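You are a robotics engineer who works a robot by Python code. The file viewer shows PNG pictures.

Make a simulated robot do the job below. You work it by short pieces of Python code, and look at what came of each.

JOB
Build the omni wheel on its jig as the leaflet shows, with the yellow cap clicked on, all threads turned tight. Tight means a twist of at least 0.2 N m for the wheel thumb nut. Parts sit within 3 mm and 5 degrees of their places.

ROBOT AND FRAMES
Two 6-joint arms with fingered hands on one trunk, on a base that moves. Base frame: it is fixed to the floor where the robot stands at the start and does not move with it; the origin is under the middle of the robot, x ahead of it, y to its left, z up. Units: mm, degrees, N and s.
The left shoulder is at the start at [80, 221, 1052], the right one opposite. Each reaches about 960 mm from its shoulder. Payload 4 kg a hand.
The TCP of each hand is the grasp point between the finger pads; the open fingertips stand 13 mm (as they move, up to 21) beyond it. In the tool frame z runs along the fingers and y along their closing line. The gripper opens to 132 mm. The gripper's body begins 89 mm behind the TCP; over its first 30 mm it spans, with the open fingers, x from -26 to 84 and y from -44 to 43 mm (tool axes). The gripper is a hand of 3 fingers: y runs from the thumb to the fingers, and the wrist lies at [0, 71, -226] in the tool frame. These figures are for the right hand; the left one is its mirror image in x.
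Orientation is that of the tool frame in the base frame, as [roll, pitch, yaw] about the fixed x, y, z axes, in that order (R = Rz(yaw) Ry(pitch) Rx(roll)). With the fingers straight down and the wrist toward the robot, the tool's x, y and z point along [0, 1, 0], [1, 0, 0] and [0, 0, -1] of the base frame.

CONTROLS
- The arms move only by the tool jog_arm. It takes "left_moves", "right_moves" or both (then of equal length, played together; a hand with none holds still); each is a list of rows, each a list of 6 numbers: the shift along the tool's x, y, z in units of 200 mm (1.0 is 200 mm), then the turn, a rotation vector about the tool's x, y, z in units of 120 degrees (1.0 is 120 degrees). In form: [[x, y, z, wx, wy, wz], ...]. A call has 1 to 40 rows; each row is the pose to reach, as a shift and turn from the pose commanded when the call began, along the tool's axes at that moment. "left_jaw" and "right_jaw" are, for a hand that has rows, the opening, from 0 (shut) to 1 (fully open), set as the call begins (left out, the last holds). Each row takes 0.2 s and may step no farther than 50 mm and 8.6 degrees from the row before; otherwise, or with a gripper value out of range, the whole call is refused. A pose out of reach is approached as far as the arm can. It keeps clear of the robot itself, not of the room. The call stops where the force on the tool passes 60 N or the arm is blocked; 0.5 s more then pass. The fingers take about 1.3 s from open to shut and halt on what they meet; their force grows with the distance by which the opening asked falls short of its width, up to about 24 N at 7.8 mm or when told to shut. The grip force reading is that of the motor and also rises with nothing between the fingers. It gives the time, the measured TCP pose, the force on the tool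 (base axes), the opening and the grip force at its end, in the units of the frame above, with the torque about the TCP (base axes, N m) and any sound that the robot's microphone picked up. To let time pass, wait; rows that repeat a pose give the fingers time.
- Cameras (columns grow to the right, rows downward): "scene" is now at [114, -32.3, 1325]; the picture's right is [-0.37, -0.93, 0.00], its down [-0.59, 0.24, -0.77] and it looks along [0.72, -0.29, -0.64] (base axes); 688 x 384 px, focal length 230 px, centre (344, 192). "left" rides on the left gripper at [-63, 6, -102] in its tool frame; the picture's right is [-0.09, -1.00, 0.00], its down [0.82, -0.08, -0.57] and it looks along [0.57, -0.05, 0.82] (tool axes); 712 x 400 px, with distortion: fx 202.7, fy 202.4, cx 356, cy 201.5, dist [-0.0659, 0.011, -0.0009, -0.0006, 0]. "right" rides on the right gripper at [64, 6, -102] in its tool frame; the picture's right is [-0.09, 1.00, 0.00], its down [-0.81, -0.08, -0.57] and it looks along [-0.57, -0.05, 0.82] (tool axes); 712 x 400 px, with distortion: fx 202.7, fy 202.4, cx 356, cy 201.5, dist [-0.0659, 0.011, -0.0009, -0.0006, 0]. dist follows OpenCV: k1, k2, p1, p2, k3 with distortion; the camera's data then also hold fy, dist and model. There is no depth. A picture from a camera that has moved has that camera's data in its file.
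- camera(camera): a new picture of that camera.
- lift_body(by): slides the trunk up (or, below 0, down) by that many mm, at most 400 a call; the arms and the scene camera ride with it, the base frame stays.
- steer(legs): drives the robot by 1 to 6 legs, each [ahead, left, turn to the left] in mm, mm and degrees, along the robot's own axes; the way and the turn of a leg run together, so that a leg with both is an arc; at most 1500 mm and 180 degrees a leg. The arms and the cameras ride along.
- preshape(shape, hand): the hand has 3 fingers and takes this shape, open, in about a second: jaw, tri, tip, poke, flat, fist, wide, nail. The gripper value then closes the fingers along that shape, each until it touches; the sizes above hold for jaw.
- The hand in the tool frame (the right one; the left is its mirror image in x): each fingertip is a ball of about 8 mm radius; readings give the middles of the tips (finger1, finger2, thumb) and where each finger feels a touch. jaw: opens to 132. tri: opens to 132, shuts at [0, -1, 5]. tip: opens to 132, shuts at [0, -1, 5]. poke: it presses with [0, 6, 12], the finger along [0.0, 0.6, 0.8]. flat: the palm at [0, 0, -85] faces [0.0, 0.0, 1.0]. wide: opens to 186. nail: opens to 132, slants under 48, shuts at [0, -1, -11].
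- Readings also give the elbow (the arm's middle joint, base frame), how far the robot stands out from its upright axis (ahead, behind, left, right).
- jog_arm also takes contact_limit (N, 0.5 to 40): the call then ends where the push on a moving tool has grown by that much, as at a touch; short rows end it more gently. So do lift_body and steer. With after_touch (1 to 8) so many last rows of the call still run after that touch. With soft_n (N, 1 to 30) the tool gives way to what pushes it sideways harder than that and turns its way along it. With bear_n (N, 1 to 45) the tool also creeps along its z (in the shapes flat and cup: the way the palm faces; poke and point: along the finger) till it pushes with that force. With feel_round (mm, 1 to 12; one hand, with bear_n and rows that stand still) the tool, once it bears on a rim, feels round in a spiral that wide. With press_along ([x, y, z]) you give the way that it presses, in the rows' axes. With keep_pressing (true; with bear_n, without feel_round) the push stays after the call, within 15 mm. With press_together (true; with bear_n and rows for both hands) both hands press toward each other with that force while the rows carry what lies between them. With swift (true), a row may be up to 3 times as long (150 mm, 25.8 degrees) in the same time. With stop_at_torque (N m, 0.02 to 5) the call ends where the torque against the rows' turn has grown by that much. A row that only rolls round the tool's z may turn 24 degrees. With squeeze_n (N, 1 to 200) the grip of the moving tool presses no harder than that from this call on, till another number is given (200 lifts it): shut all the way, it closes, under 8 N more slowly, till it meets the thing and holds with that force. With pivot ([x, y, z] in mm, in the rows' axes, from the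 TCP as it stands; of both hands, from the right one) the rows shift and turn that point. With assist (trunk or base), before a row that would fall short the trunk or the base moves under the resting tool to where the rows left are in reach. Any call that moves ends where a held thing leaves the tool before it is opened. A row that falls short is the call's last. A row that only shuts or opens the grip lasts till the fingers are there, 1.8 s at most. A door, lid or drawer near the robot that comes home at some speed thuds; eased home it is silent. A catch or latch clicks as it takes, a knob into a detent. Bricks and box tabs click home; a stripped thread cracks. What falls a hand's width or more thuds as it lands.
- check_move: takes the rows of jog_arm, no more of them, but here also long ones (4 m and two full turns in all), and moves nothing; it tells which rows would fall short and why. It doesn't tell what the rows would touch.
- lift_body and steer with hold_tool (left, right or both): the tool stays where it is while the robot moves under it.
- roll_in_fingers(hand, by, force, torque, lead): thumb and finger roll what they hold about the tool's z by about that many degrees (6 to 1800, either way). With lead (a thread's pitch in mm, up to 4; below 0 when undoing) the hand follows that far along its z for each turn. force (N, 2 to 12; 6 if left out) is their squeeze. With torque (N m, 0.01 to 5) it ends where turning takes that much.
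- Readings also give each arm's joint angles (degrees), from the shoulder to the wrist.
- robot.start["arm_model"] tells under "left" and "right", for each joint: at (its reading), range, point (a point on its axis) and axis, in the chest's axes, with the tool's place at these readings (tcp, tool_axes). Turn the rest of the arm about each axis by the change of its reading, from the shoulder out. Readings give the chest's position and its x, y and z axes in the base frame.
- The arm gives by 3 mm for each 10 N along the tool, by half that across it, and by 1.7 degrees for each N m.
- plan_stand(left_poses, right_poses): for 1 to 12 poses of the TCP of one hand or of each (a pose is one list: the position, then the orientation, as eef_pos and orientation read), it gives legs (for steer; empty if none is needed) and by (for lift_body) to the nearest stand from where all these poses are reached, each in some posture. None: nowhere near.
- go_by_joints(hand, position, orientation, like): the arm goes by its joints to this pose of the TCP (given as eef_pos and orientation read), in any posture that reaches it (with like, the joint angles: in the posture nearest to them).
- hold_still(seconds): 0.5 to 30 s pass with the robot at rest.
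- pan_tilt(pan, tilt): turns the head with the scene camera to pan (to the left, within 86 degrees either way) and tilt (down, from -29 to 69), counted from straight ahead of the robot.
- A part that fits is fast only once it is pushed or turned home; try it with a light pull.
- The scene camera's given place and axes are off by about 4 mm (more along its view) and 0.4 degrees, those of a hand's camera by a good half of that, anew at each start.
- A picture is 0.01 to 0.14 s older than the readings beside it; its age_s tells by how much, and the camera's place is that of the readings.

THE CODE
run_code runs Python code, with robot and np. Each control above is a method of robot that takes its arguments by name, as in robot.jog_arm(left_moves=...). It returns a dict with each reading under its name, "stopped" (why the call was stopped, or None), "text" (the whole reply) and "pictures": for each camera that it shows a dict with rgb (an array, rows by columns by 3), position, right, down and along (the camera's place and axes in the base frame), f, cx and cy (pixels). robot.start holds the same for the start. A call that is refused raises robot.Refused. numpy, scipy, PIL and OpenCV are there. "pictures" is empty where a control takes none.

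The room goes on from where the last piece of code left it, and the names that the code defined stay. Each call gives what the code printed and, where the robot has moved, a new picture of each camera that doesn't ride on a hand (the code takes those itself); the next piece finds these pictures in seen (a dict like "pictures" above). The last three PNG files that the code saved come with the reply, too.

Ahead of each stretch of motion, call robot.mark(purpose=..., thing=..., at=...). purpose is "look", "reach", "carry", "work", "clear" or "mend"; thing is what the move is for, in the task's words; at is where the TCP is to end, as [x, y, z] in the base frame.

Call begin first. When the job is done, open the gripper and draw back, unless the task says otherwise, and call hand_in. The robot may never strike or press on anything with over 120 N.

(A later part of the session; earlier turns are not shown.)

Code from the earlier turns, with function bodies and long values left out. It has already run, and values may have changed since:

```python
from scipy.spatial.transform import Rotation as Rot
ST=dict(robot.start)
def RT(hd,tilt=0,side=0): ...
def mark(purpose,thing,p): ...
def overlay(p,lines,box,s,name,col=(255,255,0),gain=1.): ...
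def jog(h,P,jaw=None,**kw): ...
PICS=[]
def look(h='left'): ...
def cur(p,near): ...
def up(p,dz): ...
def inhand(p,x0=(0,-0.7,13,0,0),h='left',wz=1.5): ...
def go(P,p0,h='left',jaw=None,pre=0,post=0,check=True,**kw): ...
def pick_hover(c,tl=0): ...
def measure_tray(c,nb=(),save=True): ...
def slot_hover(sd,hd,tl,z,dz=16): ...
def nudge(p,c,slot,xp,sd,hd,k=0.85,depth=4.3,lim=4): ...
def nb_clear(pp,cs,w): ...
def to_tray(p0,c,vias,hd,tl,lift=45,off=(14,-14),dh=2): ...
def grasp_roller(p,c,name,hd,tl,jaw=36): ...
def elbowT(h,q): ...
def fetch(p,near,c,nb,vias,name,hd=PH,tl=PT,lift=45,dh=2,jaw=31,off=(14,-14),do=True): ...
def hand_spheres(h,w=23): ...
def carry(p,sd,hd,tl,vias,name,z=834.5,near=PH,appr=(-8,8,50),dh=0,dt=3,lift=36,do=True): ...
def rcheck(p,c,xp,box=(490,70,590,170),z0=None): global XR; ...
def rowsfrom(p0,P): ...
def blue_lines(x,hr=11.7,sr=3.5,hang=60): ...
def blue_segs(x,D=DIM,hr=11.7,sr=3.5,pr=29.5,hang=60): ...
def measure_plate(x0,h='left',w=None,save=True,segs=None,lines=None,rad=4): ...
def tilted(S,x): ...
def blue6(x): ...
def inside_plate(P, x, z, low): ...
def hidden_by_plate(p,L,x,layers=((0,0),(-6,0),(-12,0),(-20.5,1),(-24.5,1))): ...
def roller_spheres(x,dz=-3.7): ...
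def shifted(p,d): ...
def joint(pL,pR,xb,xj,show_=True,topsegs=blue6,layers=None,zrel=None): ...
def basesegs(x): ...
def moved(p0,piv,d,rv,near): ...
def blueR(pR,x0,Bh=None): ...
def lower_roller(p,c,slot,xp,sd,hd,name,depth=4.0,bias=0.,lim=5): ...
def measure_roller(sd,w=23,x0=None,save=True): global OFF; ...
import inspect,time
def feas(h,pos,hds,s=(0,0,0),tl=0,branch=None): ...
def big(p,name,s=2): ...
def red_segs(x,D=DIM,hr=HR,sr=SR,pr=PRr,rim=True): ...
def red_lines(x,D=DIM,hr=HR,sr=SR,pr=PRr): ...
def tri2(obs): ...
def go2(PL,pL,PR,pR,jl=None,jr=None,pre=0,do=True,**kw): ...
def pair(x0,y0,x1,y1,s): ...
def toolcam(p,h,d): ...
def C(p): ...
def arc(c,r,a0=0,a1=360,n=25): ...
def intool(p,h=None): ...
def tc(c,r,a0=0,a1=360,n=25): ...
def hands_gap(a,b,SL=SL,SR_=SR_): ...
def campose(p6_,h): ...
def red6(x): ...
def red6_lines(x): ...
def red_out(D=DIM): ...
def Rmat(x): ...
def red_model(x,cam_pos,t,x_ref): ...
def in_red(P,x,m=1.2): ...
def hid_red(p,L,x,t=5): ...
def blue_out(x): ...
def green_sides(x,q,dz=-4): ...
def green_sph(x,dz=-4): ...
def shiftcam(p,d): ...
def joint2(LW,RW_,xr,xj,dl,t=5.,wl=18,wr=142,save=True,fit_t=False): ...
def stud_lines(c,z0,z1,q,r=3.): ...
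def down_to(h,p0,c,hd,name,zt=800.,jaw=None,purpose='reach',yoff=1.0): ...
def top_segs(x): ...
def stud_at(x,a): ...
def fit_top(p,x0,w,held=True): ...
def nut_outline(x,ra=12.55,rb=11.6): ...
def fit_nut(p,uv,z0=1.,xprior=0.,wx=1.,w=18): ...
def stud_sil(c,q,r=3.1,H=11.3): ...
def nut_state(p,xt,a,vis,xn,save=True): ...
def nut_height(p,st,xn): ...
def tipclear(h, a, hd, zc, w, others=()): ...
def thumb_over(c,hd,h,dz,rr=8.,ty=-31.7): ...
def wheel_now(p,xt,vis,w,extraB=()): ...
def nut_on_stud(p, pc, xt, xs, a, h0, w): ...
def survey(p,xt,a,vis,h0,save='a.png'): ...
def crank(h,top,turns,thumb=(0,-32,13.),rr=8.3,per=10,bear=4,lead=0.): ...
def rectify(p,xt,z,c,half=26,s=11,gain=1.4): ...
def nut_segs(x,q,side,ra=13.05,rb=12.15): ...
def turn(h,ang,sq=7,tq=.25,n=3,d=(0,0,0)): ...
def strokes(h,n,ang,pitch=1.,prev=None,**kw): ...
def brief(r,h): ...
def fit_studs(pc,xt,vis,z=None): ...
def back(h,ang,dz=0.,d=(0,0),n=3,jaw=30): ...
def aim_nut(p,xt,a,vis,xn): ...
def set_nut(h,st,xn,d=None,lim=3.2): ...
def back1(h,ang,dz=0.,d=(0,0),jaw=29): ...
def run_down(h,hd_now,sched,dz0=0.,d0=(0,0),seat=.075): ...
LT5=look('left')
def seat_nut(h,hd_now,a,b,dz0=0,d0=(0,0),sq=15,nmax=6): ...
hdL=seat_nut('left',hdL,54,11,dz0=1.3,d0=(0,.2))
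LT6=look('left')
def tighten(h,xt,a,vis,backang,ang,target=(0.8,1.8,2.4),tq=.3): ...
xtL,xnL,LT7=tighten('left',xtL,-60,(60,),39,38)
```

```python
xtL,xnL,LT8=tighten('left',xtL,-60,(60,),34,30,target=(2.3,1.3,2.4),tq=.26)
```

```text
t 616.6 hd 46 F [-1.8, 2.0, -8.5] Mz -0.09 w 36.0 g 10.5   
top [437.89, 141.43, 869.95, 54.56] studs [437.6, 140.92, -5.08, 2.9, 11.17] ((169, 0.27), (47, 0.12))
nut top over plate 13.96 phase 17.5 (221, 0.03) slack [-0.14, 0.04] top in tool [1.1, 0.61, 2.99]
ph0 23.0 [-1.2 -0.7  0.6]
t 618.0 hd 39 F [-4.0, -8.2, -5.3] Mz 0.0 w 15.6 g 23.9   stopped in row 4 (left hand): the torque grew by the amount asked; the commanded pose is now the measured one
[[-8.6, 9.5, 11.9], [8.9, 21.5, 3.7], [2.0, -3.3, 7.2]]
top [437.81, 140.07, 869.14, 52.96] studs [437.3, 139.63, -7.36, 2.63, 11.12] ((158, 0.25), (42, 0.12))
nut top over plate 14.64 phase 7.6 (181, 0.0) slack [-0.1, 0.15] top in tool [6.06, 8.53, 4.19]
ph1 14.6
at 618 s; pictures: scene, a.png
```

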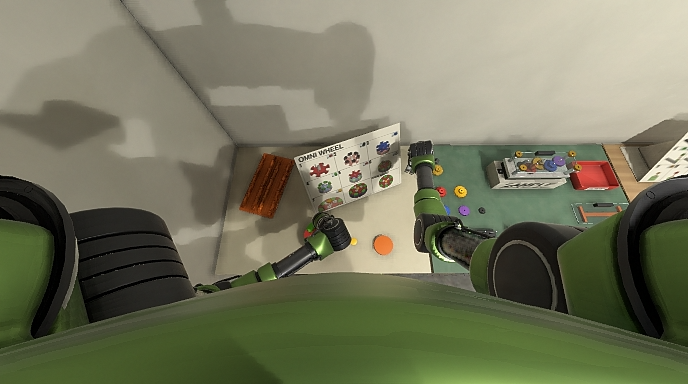

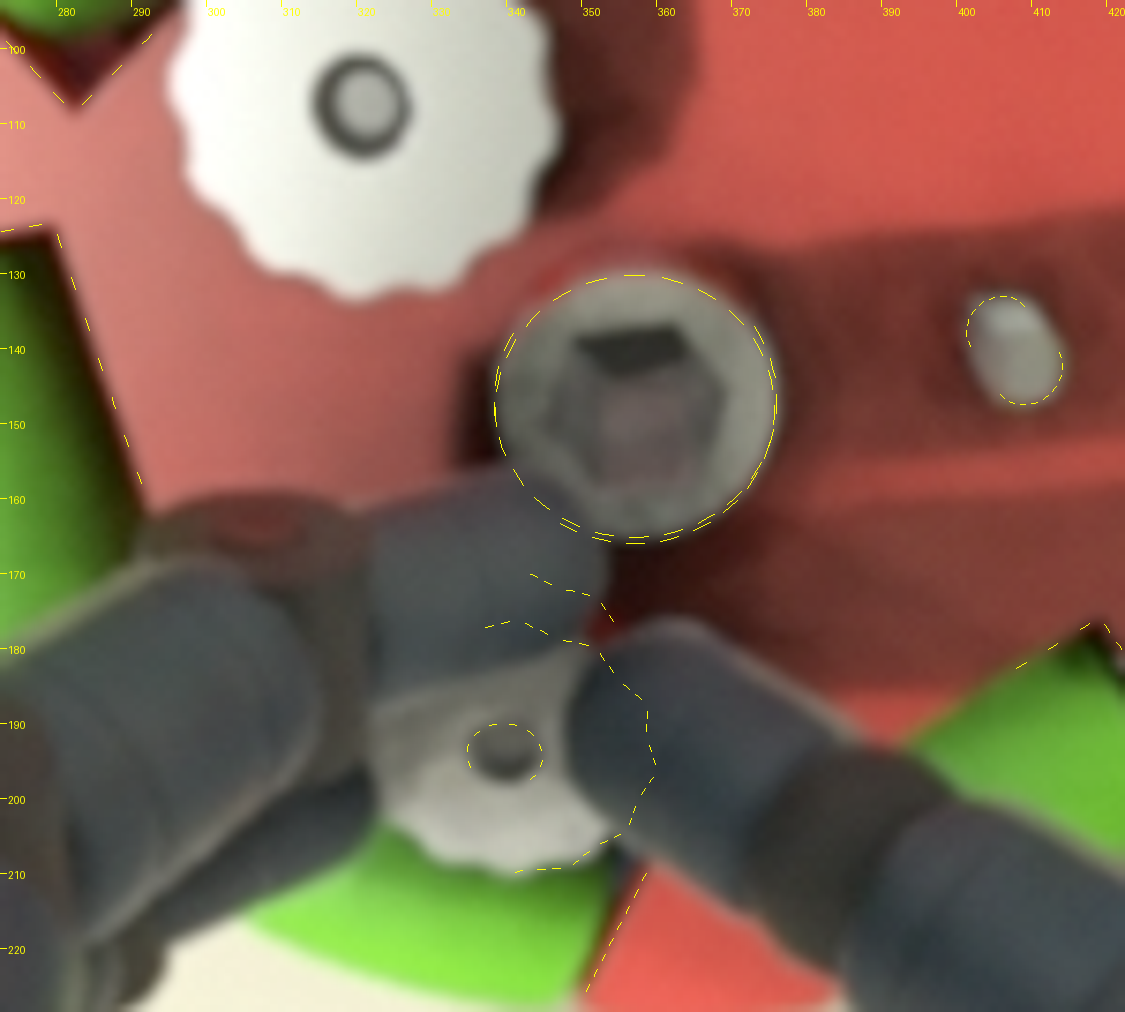

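```python
print(ST['left_fingertips'],ST['left_eef_pos'],ST['left_ft_force'],ST['left_wrist_torque'])
ps=[q for q in PICS if q['hand']=='left'][-3:];print([q['t'] for q in ps])
for q,f in zip(ps,'abc'): overlay(q,[],(215,120,455,320),4.5,f+'.png',gain=1.7)
```

```text
[[-11.3, 8.8, 4.9], [12.6, 27.4, 3.8], [-0.1, -4.9, 0.3]] [641.3, -216.9, 888.8] [7.0, 5.8, 5.4] [0.04, -0.07, 0.0]
[612.9, 616.6, 618.0]
at 618 s; pictures: a.png, b.png, c.png
```

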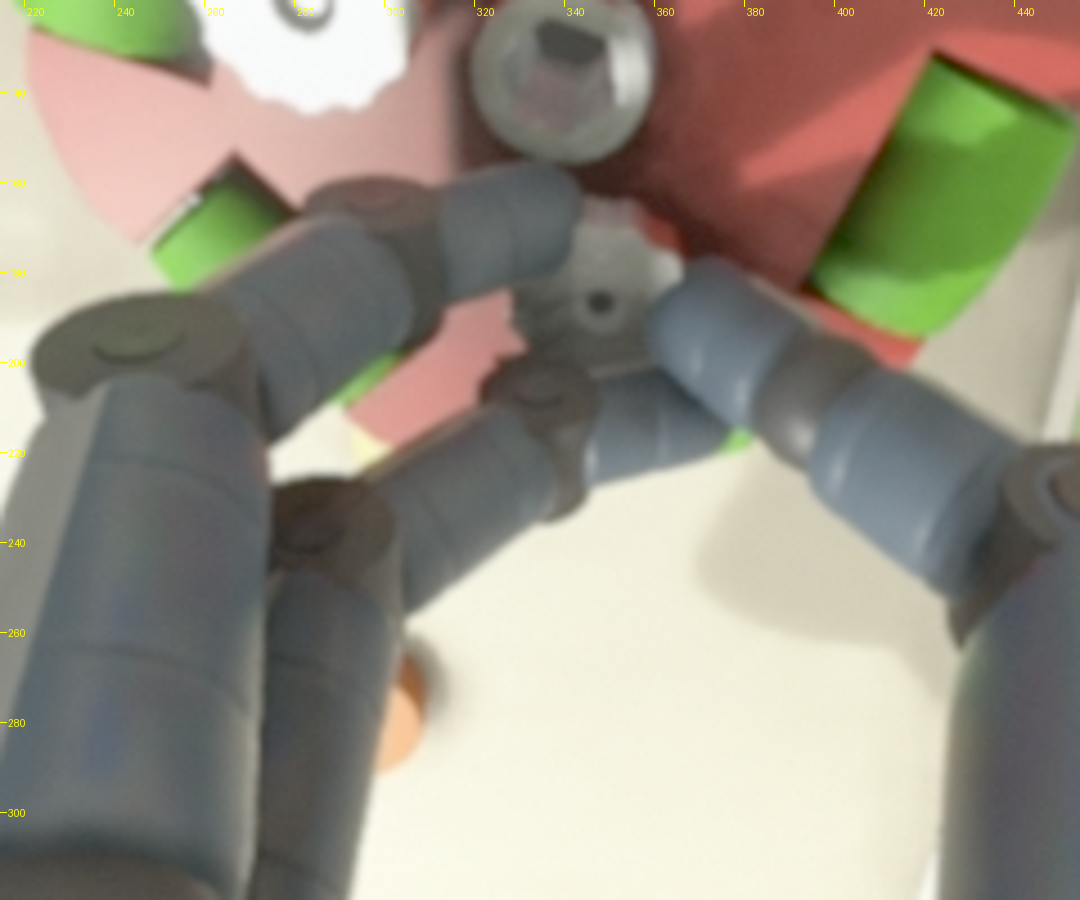

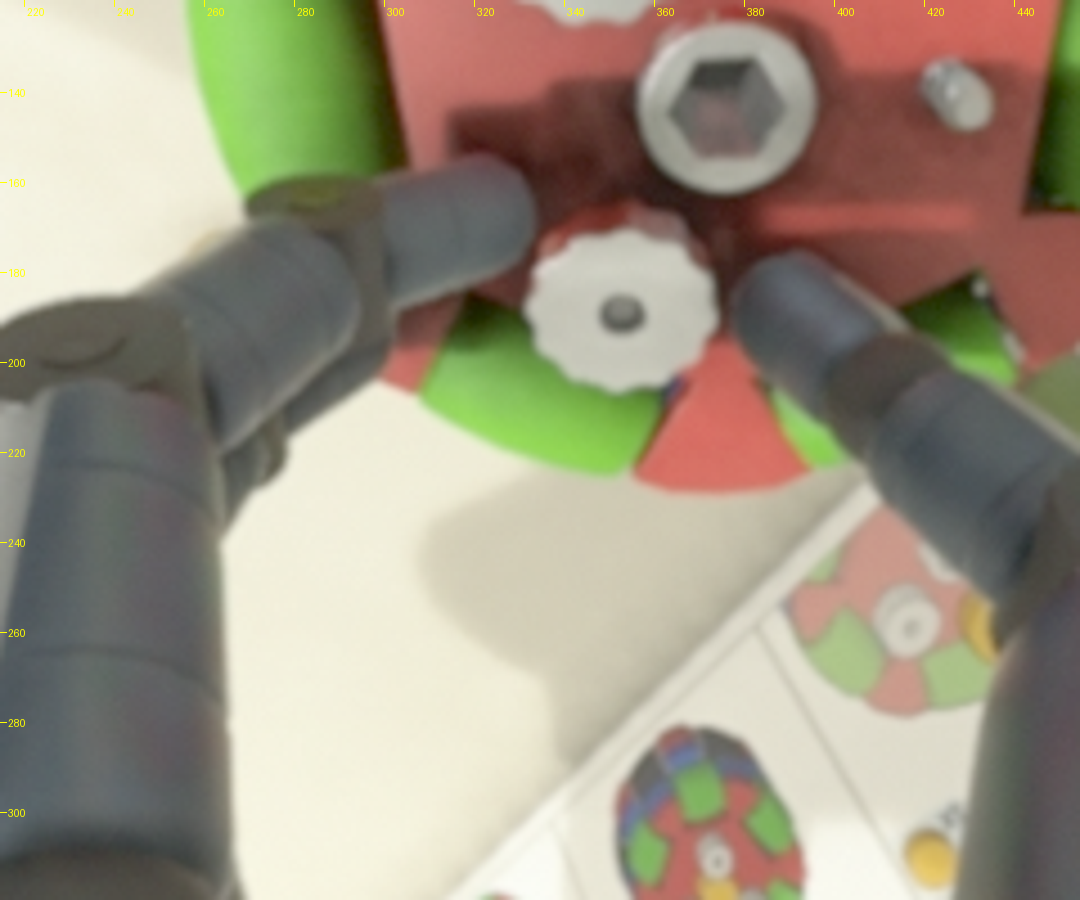

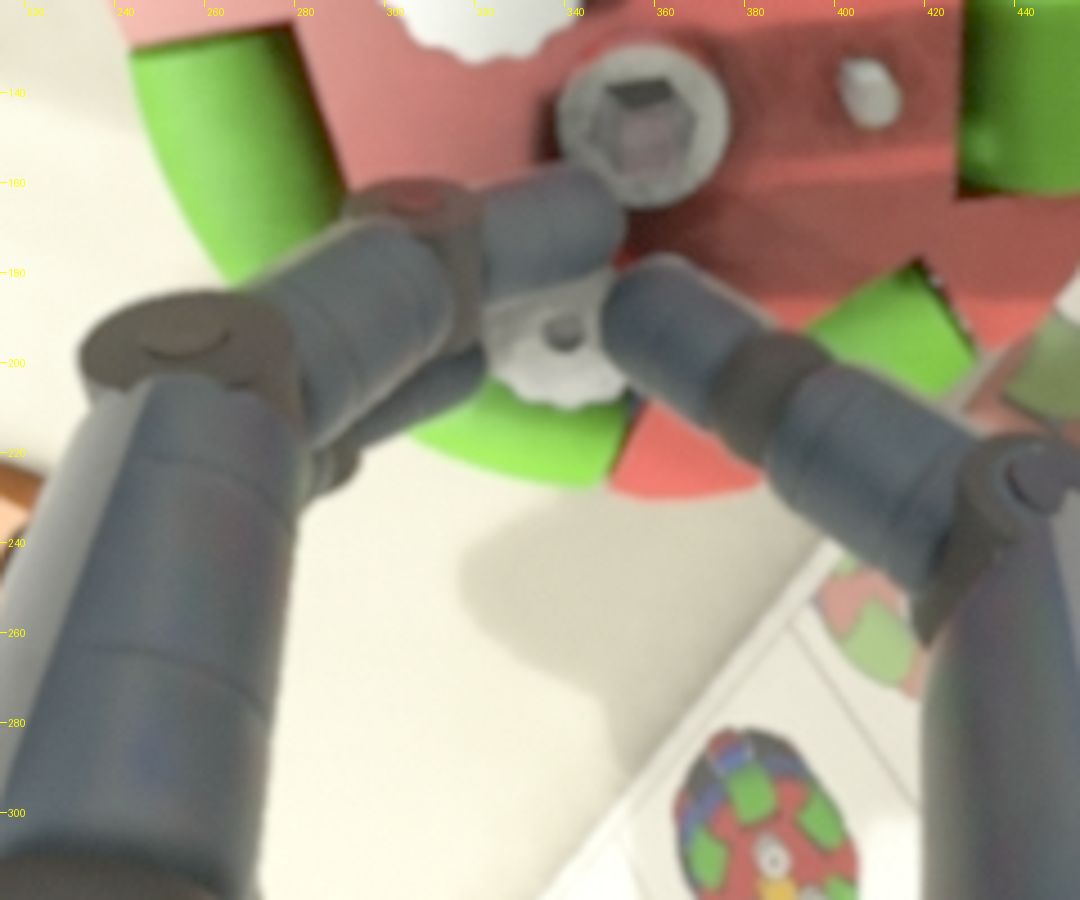

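```python
p0=cur(LT8,39);g=np.r_[xnL[:2],p0[2]+17,50,0,0];g[:3]-=RT(50)@[1.5,1.3,0]
mark('mend','thumb nut',g)
P=np.array([up(p0,2),up(p0,9),np.r_[(p0[:2]+g[:2])/2,g[2],44,0,0],g])
r=go(P,p0,jaw=44);time.sleep(.5);print(ST['left_fingertips'])
LT9=look('left');xtL,xnL,pc=survey(LT9,xtL,-60,(60,),14.1);print((xnL[3]-xtL[3])%30)
```

```text
t 619.3 stopped None
left [632.6, -225.3, 904.7] [179.9, 0.0, -66.0] F [0.0, 0.9, -0.2] M [0.0, 0.0, 0.0] w 44.7 g 0.1 q [-56.2, -18.7, 0.0, 105.3, -38.5, -97.5, -75.3]
   >> ["left joints allow a turn about the tool's z of: [80.0, -30.0]"]
[[-12.2, 29.9, 5.3], [12.2, 30.6, 4.3], [0.4, -31.0, 4.0]]
top [439.47, 139.5, 870.92, 53.57] studs [439.2, 139.07, -5.96, 2.77, 11.12] ((184, 0.26), (47, 0.12))
nut top over plate 13.82 phase 17.8 (219, 0.03) slack [-0.03, -0.05] top in tool [1.13, -1.44, 21.05]
24.200909166636308
at 619 s; pictures: scene, a.png
```

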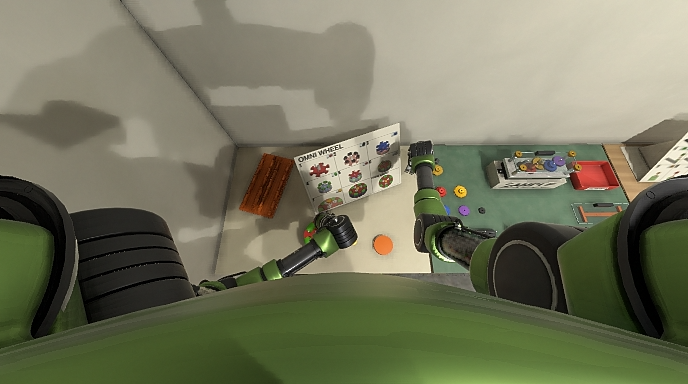

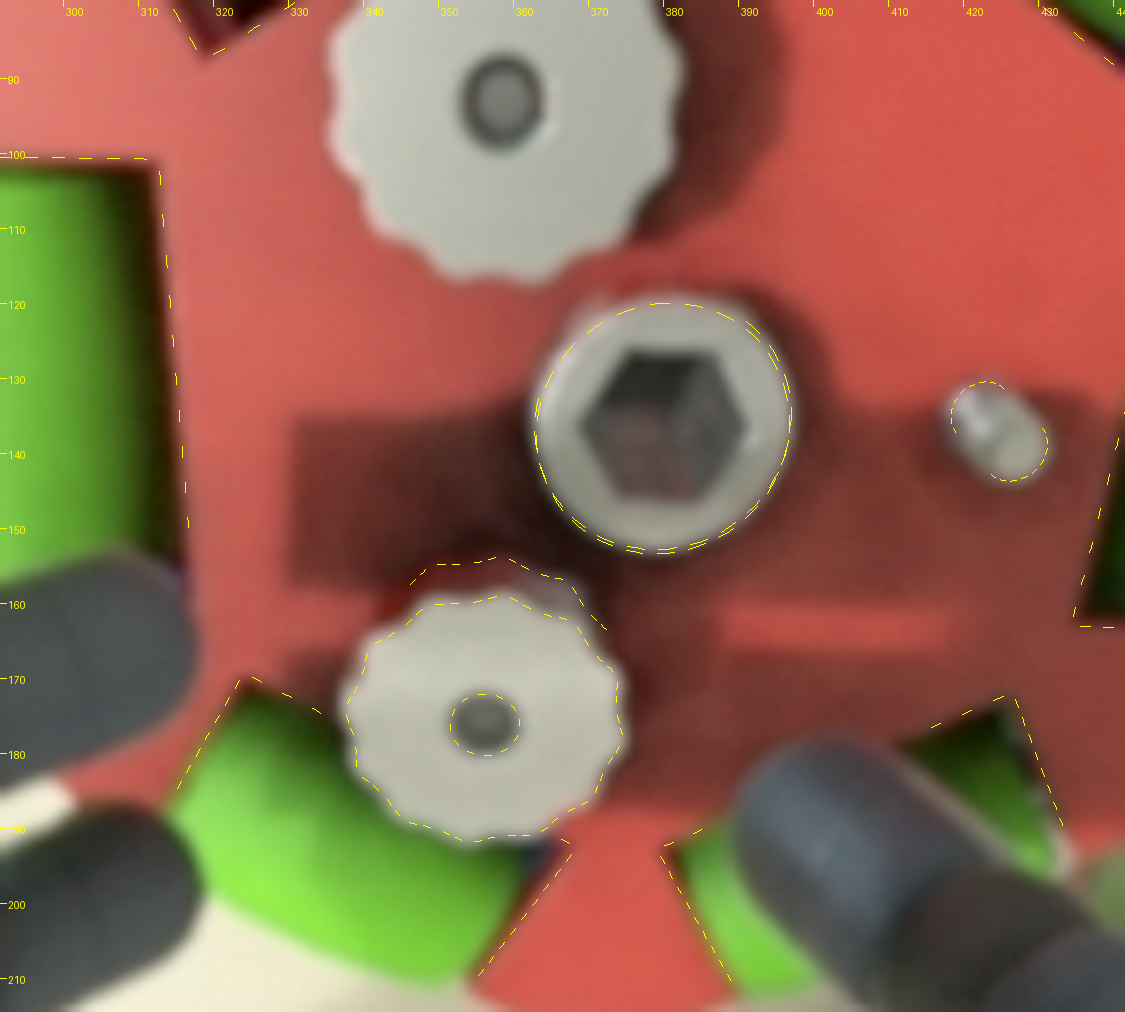

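```python
import inspect
p=look('left');print(cur(p,50).round(1))
xt,xn,pc=survey(p,xtL,-60,(60,),14.1)
from PIL import Image
Image.fromarray(p['rgb']).resize((1424,800),Image.LANCZOS).save('b.png')
print({k:ST[k] for k in ST if k.startswith('left')})
```

```text
[466.9 149.4 905.8  49.7  -0.    0. ]
top [439.47, 139.49, 870.97, 53.59] studs [439.2, 139.04, -5.93, 2.77, 11.12] ((183, 0.26), (47, 0.11))
nut top over plate 13.78 phase 17.6 (219, 0.03) slack [-0.04, -0.05] top in tool [1.11, -1.45, 21.04]
{'left_eef_pos': [632.6, -225.3, 904.7], 'left_orientation': [179.9, 0.0, -66.0], 'left_ft_force': [0.0, 0.9, -0.2], 'left_wrist_torque': [0.0, 0.0, 0.0], 'left_width': 44.7, 'left_grasp_force': 0.1, 'left_shape': 'tip', 'left_fingertips': [[-12.2, 29.9, 5.3], [12.2, 30.6, 4.3], [0.4, -31.0, 4.0]], 'left_joint angles': [-56.2, -18.7, 0.0, 105.3, -38.5, -97.5, -75.3], 'left_elbow': [521.2, 83.8, 1189.1], "left joints allow a turn about the tool's z of": [80.0, -30.0], 'left_touch': [[-8.6, 9.5, 11.9], [8.9, 21.5, 3.7], [2.0, -3.3, 7.2]], 'left_mean force': [0.12, 0.03, 0.59]}
at 619 s; pictures: a.png, b.png
```

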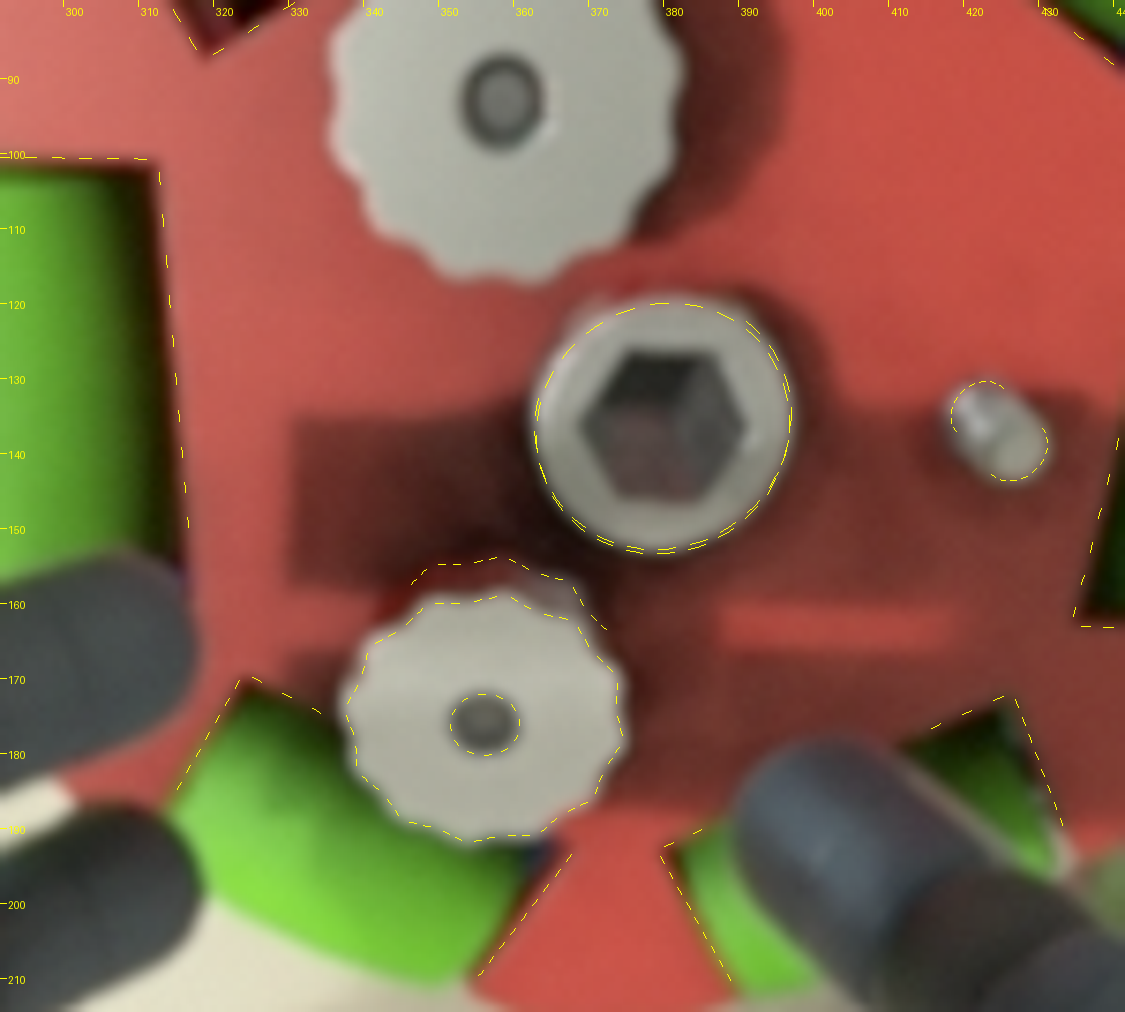

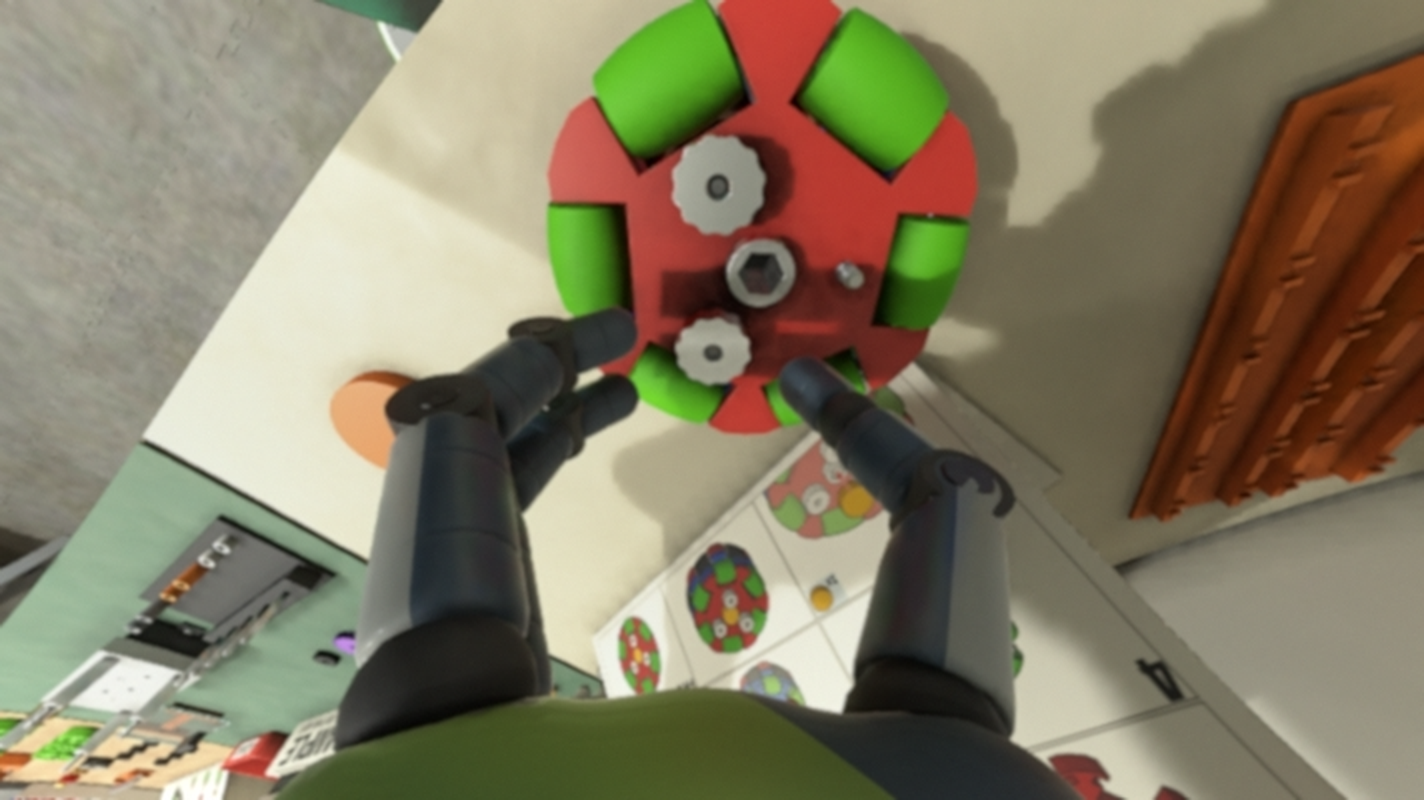

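```python
tt=pc['R'].T@(xn[:3]-pc['T']);d=tt-[1.8,1.5,2.4];print(d)
mark('reach','thumb nut',pc['T']+pc['R']@d)
rows=[[d[0]/200*a,d[1]/200*a,z/200,0,0,0] for a,z in((.5,2),(1,5),(1,9),(1,13),(1,d[2]-2),(1,d[2]))]
r=jog('left',rows,jaw=31,contact_limit=3);brief(r,'left');time.sleep(.5)
p=look('left');xt,xn,pc=survey(p,xt,-60,(60,),14.1);print('ph %.1f'%((xn[3]-xt[3])%30),ST['left_fingertips'])
```

```text
[-0.7 -3.  18.6]
t 620.8 hd 50 F [-0.9, -0.8, -2.1] Mz -0.04 w 30.2 g 0.1 [None, [16.0, 23.0, 13.9], None]  
top [438.1, 140.78, 870.02, 53.81] studs [437.81, 140.34, -6.14, 2.8, 11.17] ((166, 0.28), (45, 0.12))
nut top over plate 13.96 phase 16.5 (222, 0.03) slack [-0.18, 0.06] top in tool [1.58, 0.57, 3.36]
ph 22.7 [[-11.9, 24.2, 6.3], [12.3, 22.9, 5.2], [-0.8, -25.3, 5.0]]
at 621 s; pictures: scene, a.png
```

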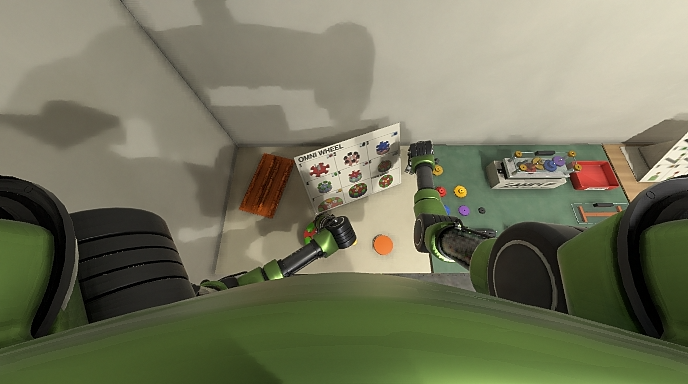

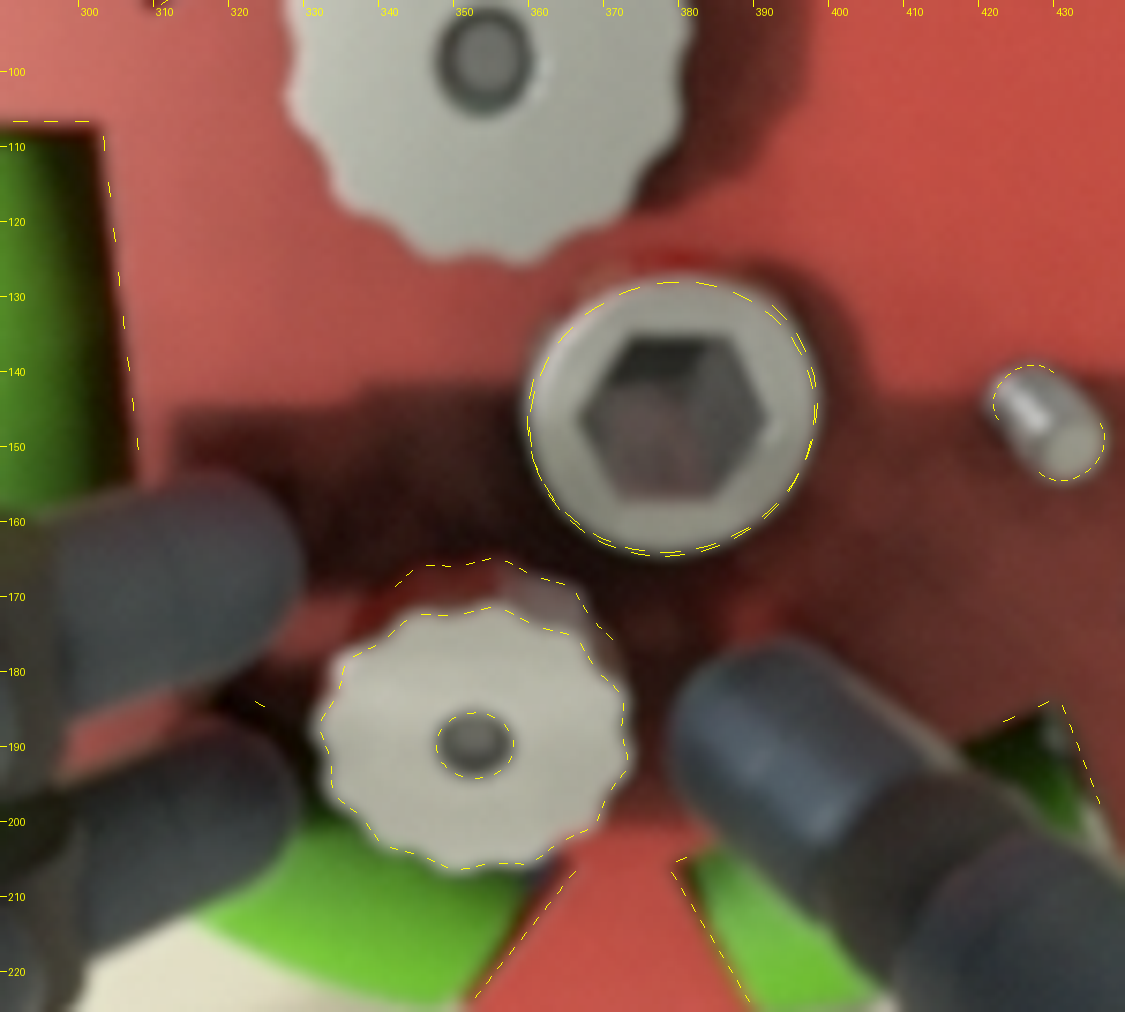

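```python
mark('work','thumb nut',pc['T'])
r=turn('left',32,sq=21,tq=.26,n=6,d=(-.2,-.7,.6));print(r.get('left_touch'),ST['left_fingertips']);time.sleep(.5)
p=look('left');xt,xn,pc=survey(p,xt,-60,(60,),14.1);print('ph %.1f'%((xn[3]-xt[3])%30))
```

```text
t 622.7 hd 37 F [-8.3, 0.3, -6.1] Mz -0.01 w 9.7 g 20.6   stopped in row 6 (left hand): the torque grew by the amount asked; the commanded pose is now the measured one
[[-8.3, 3.3, 4.2], [11.1, 14.5, 5.6], [1.5, -7.6, 3.0]] [[-12.5, 1.5, 1.0], [12.2, 17.1, 5.2], [-0.5, -10.6, 3.1]]
top [436.6, 139.47, 869.91, 53.05] studs [436.1, 138.8, -7.14, 2.89, 11.25] ((160, 0.37), (47, 0.1))
nut top over plate 14.34 phase 26.4 (188, 0.0) slack [-0.24, 0.32] top in tool [7.26, 3.07, 2.96]
ph 3.4
at 623 s; pictures: scene, a.png
```

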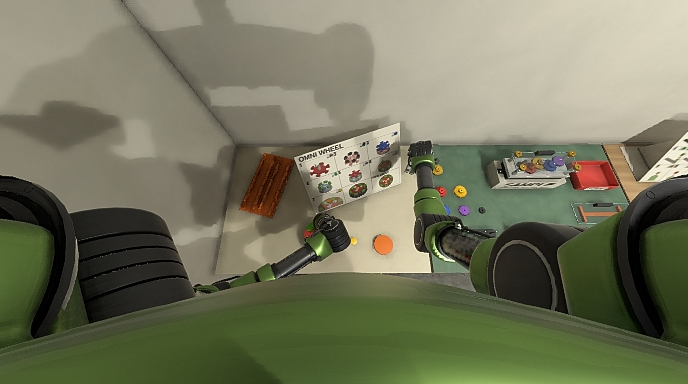

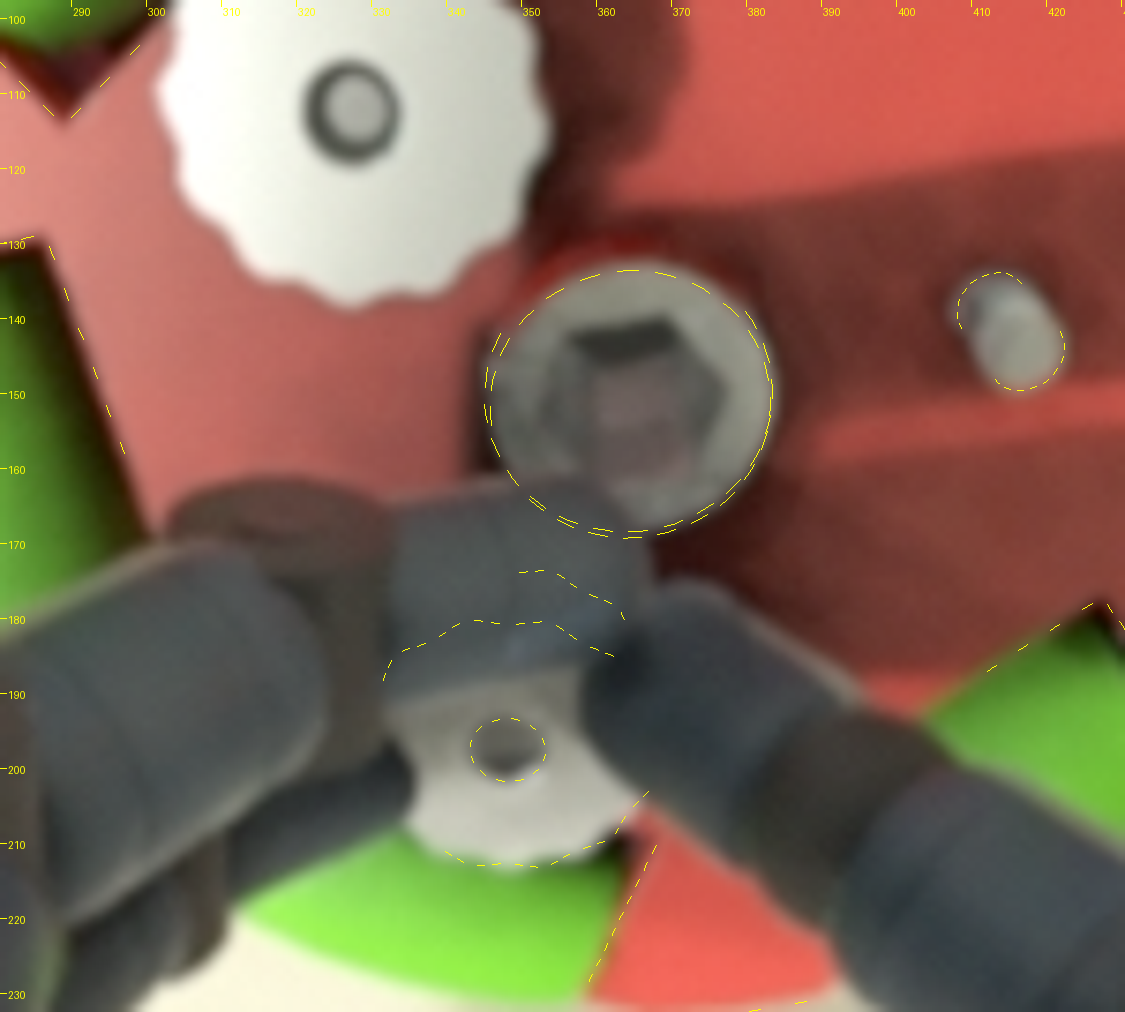

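```python
mark('mend','thumb nut',pc['T'])
r=jog('left',[[0.]*6,[0,0,-1.5/200,0,0,0],[0,0,-1.5/200,0,0,0]],jaw=36);brief(r,'left');print(ST['left_fingertips']);time.sleep(.5)
p=look('left');xt,xn,pc=survey(p,xt,-60,(60,),14.1);print('ph %.1f'%((xn[3]-xt[3])%30),cur(p,40).round(1))
```

```text
t 625.2 hd 38 F [-0.2, -0.2, 0.1] Mz -0.02 w 36.2 g 0.0   
[[-12.7, 27.7, 5.1], [12.0, 26.8, 6.6], [0.1, -27.1, 3.4]]
top [437.92, 140.15, 868.93, 53.5] studs [437.52, 139.68, -6.32, 2.86, 11.16] ((164, 0.28), (47, 0.07))
nut top over plate 14.06 phase 11.3 (224, 0.03) slack [0.02, -0.13] top in tool [4.98, 2.48, 3.63]
ph 17.8 [459.6 150.5 886.6  37.8  -0.1   0.1]
at 625 s; pictures: scene, a.png
```

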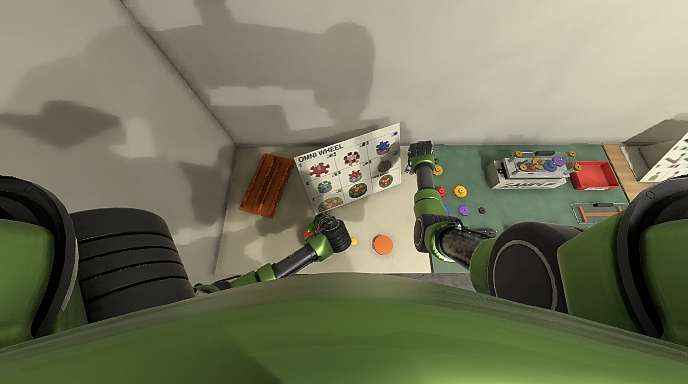

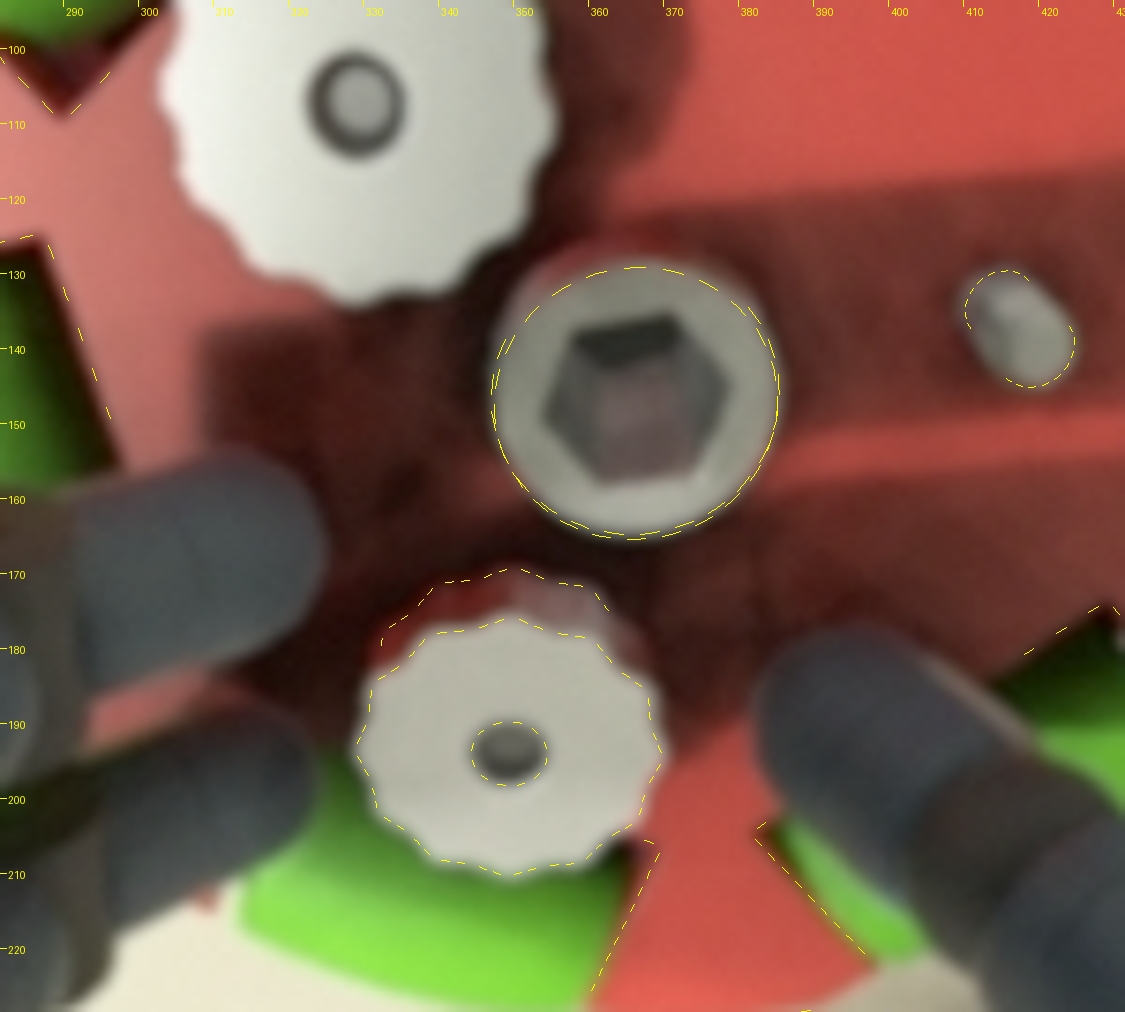

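```python
tt=pc['R'].T@(xn[:3]-pc['T']);ang=9
# after turning back by ang, nut should be at target in the new tool frame
Rz=Rot.from_euler('z',-ang,degrees=True).as_matrix();tg=np.array([0.5,1.2,3.0])
d=tt-Rz@tg;print(d)
mark('reach','thumb nut',pc['T']+pc['R']@d)
rows=[[d[0]/200*a,d[1]/200*a,d[2]/200*a,0,0,-ang*a/120] for a in(.5,1,1)]
r=jog('left',rows,jaw=29);brief(r,'left');print(ST['left_fingertips']);time.sleep(.5)
p=look('left');xt,xn,pc=survey(p,xt,-60,(60,),14.1);print('ph %.1f'%((xn[3]-xt[3])%30),cur(p,40).round(1))
```

```text
[4.3 1.4 0.6]
t 626.4 hd 47 F [0.2, 0.4, -0.8] Mz -0.02 w 29.5 g 0.0   
[[-11.4, 23.1, 4.1], [11.7, 21.9, 5.1], [0.1, -24.2, 4.1]]
top [437.76, 139.7, 869.98, 53.84] studs [437.4, 139.24, -6.06, 2.73, 11.14] ((162, 0.27), (45, 0.17))
nut top over plate 14.07 phase 11.5 (224, 0.03) slack [-0.1, 0.0] top in tool [-0.04, 0.71, 2.87]
ph 17.7 [464.2 151.9 886.9  46.6  -0.1   0.1]
at 626 s; pictures: scene, a.png
```

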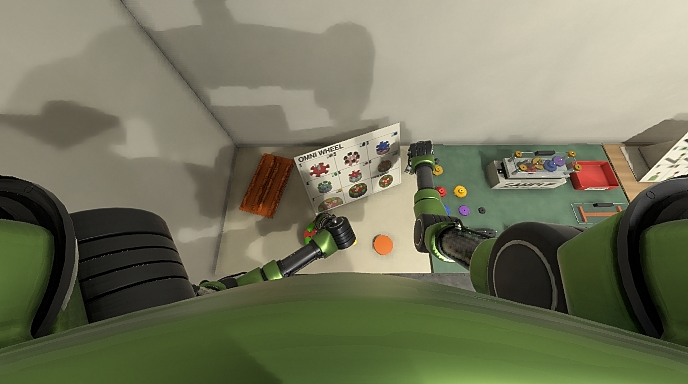

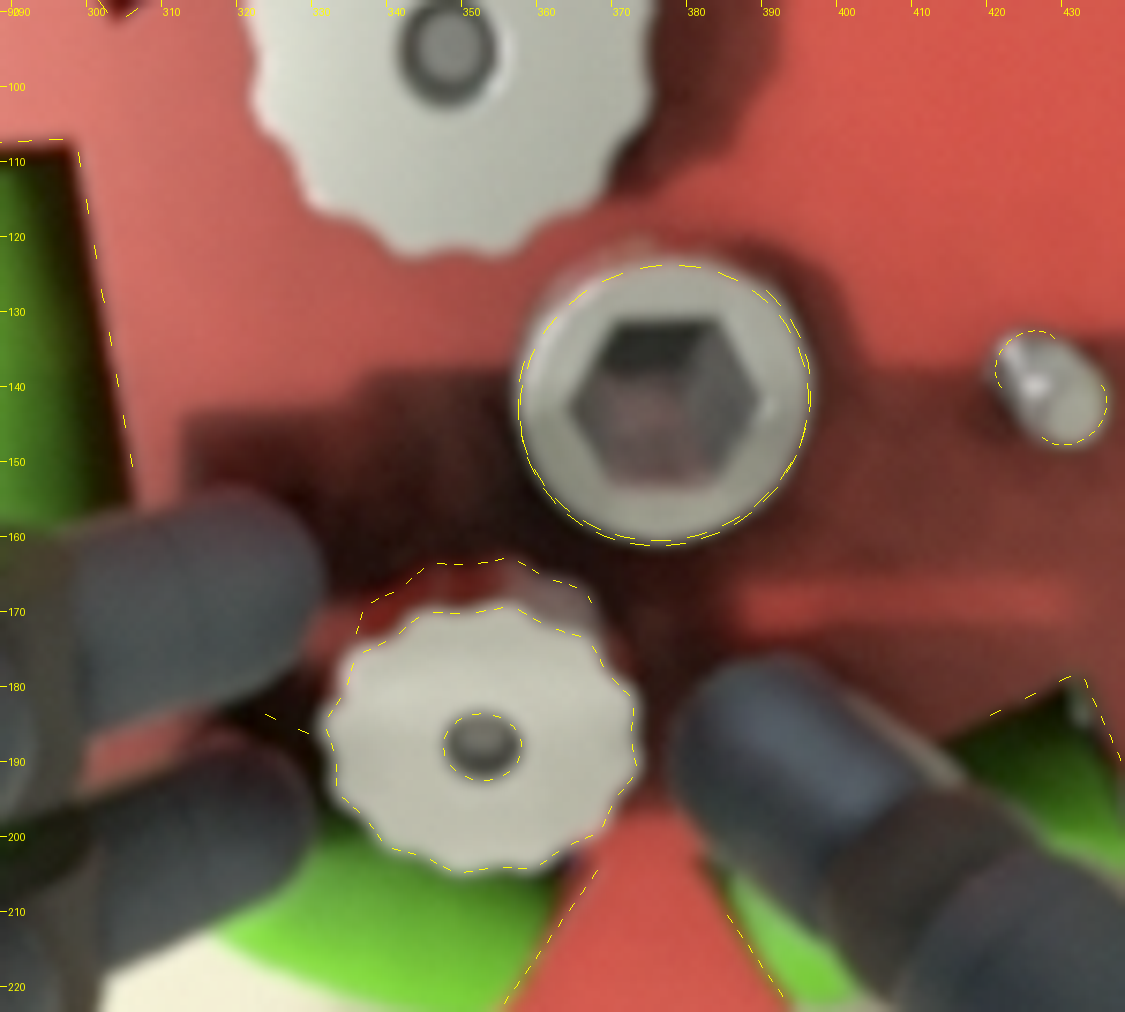

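```python
mark('work','thumb nut',pc['T'])
d=np.array([-.4,-.3,.4])/200
r=jog('left',[list(d)+[0,0,0]]*2,jaw=0,squeeze_n=19);brief(r,'left');print(ST['left_fingertips'],r.get('left_touch'))
```

```text
t 627.7 hd 47 F [0.8, 0.3, 0.3] Mz 0.0 w 18.2 g 13.2   
[[-12.0, 15.4, 4.6], [12.0, 15.2, 4.9], [0.0, -17.6, 3.3]] [[-7.8, 11.2, 5.2], [7.9, 10.0, 5.2], [-1.1, -12.5, 3.1]]
at 628 s; pictures: scene
```

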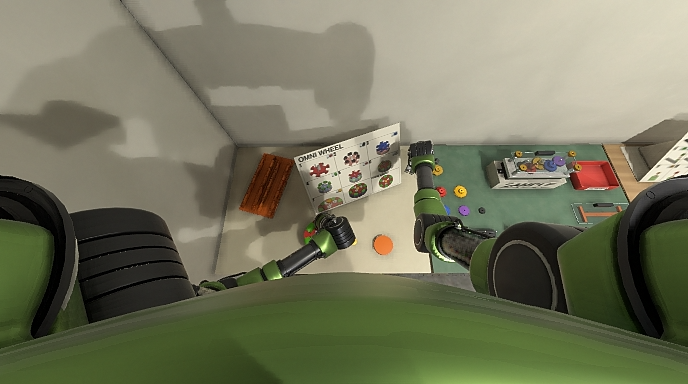

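```python
rows=[[0,0,0,0,0,a/120] for a in(4,9,14,19,24,28)]
r=jog('left',rows,jaw=0,squeeze_n=19,stop_at_torque=.25);brief(r,'left');print(ST['left_fingertips'],r.get('left_touch'),ST['left_wrist_torque'])
```

```text
t 629.8 hd 19 F [6.9, 0.0, 0.8] Mz 0.19 w 18.0 g 18.9   
[[-11.9, 17.1, 6.0], [11.7, 12.5, 3.5], [0.8, -16.4, 2.5]] [[-8.6, 13.2, 6.0], [6.8, 8.8, 3.5], [-1.4, -10.4, 2.2]] [0.04, 0.04, 0.19]
at 630 s; pictures: scene
```

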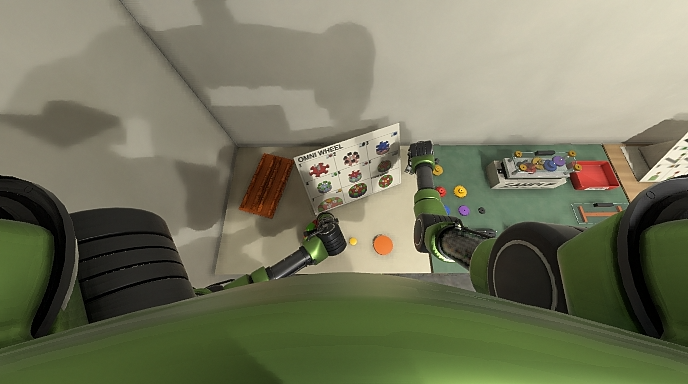

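```python
p=look('left');xt,xn,pc=survey(p,xt,-60,(60,),14.1);print('ph %.1f'%((xn[3]-xt[3])%30),cur(p,20).round(1))
print(tipclear('left',-66,19,11,18,others=(174,)),tipclear('left',-66,10,11,18,others=(174,)))
```

```text
top [439.05, 139.96, 869.37, 53.84] studs [438.52, 139.55, -5.8, 2.71, 11.12] ((139, 0.25), (47, 0.13))
nut top over plate 13.84 phase 11.3 (210, 0.01) slack [0.09, -0.25] top in tool [-2.2, 1.56, 2.57]
ph 17.5 [467.5 153.8 885.8  19.2   0.1  -0.3]
[4.7, 6.9, 12.5] [1.6, 7.3, 11.1]
at 630 s; pictures: a.png
```

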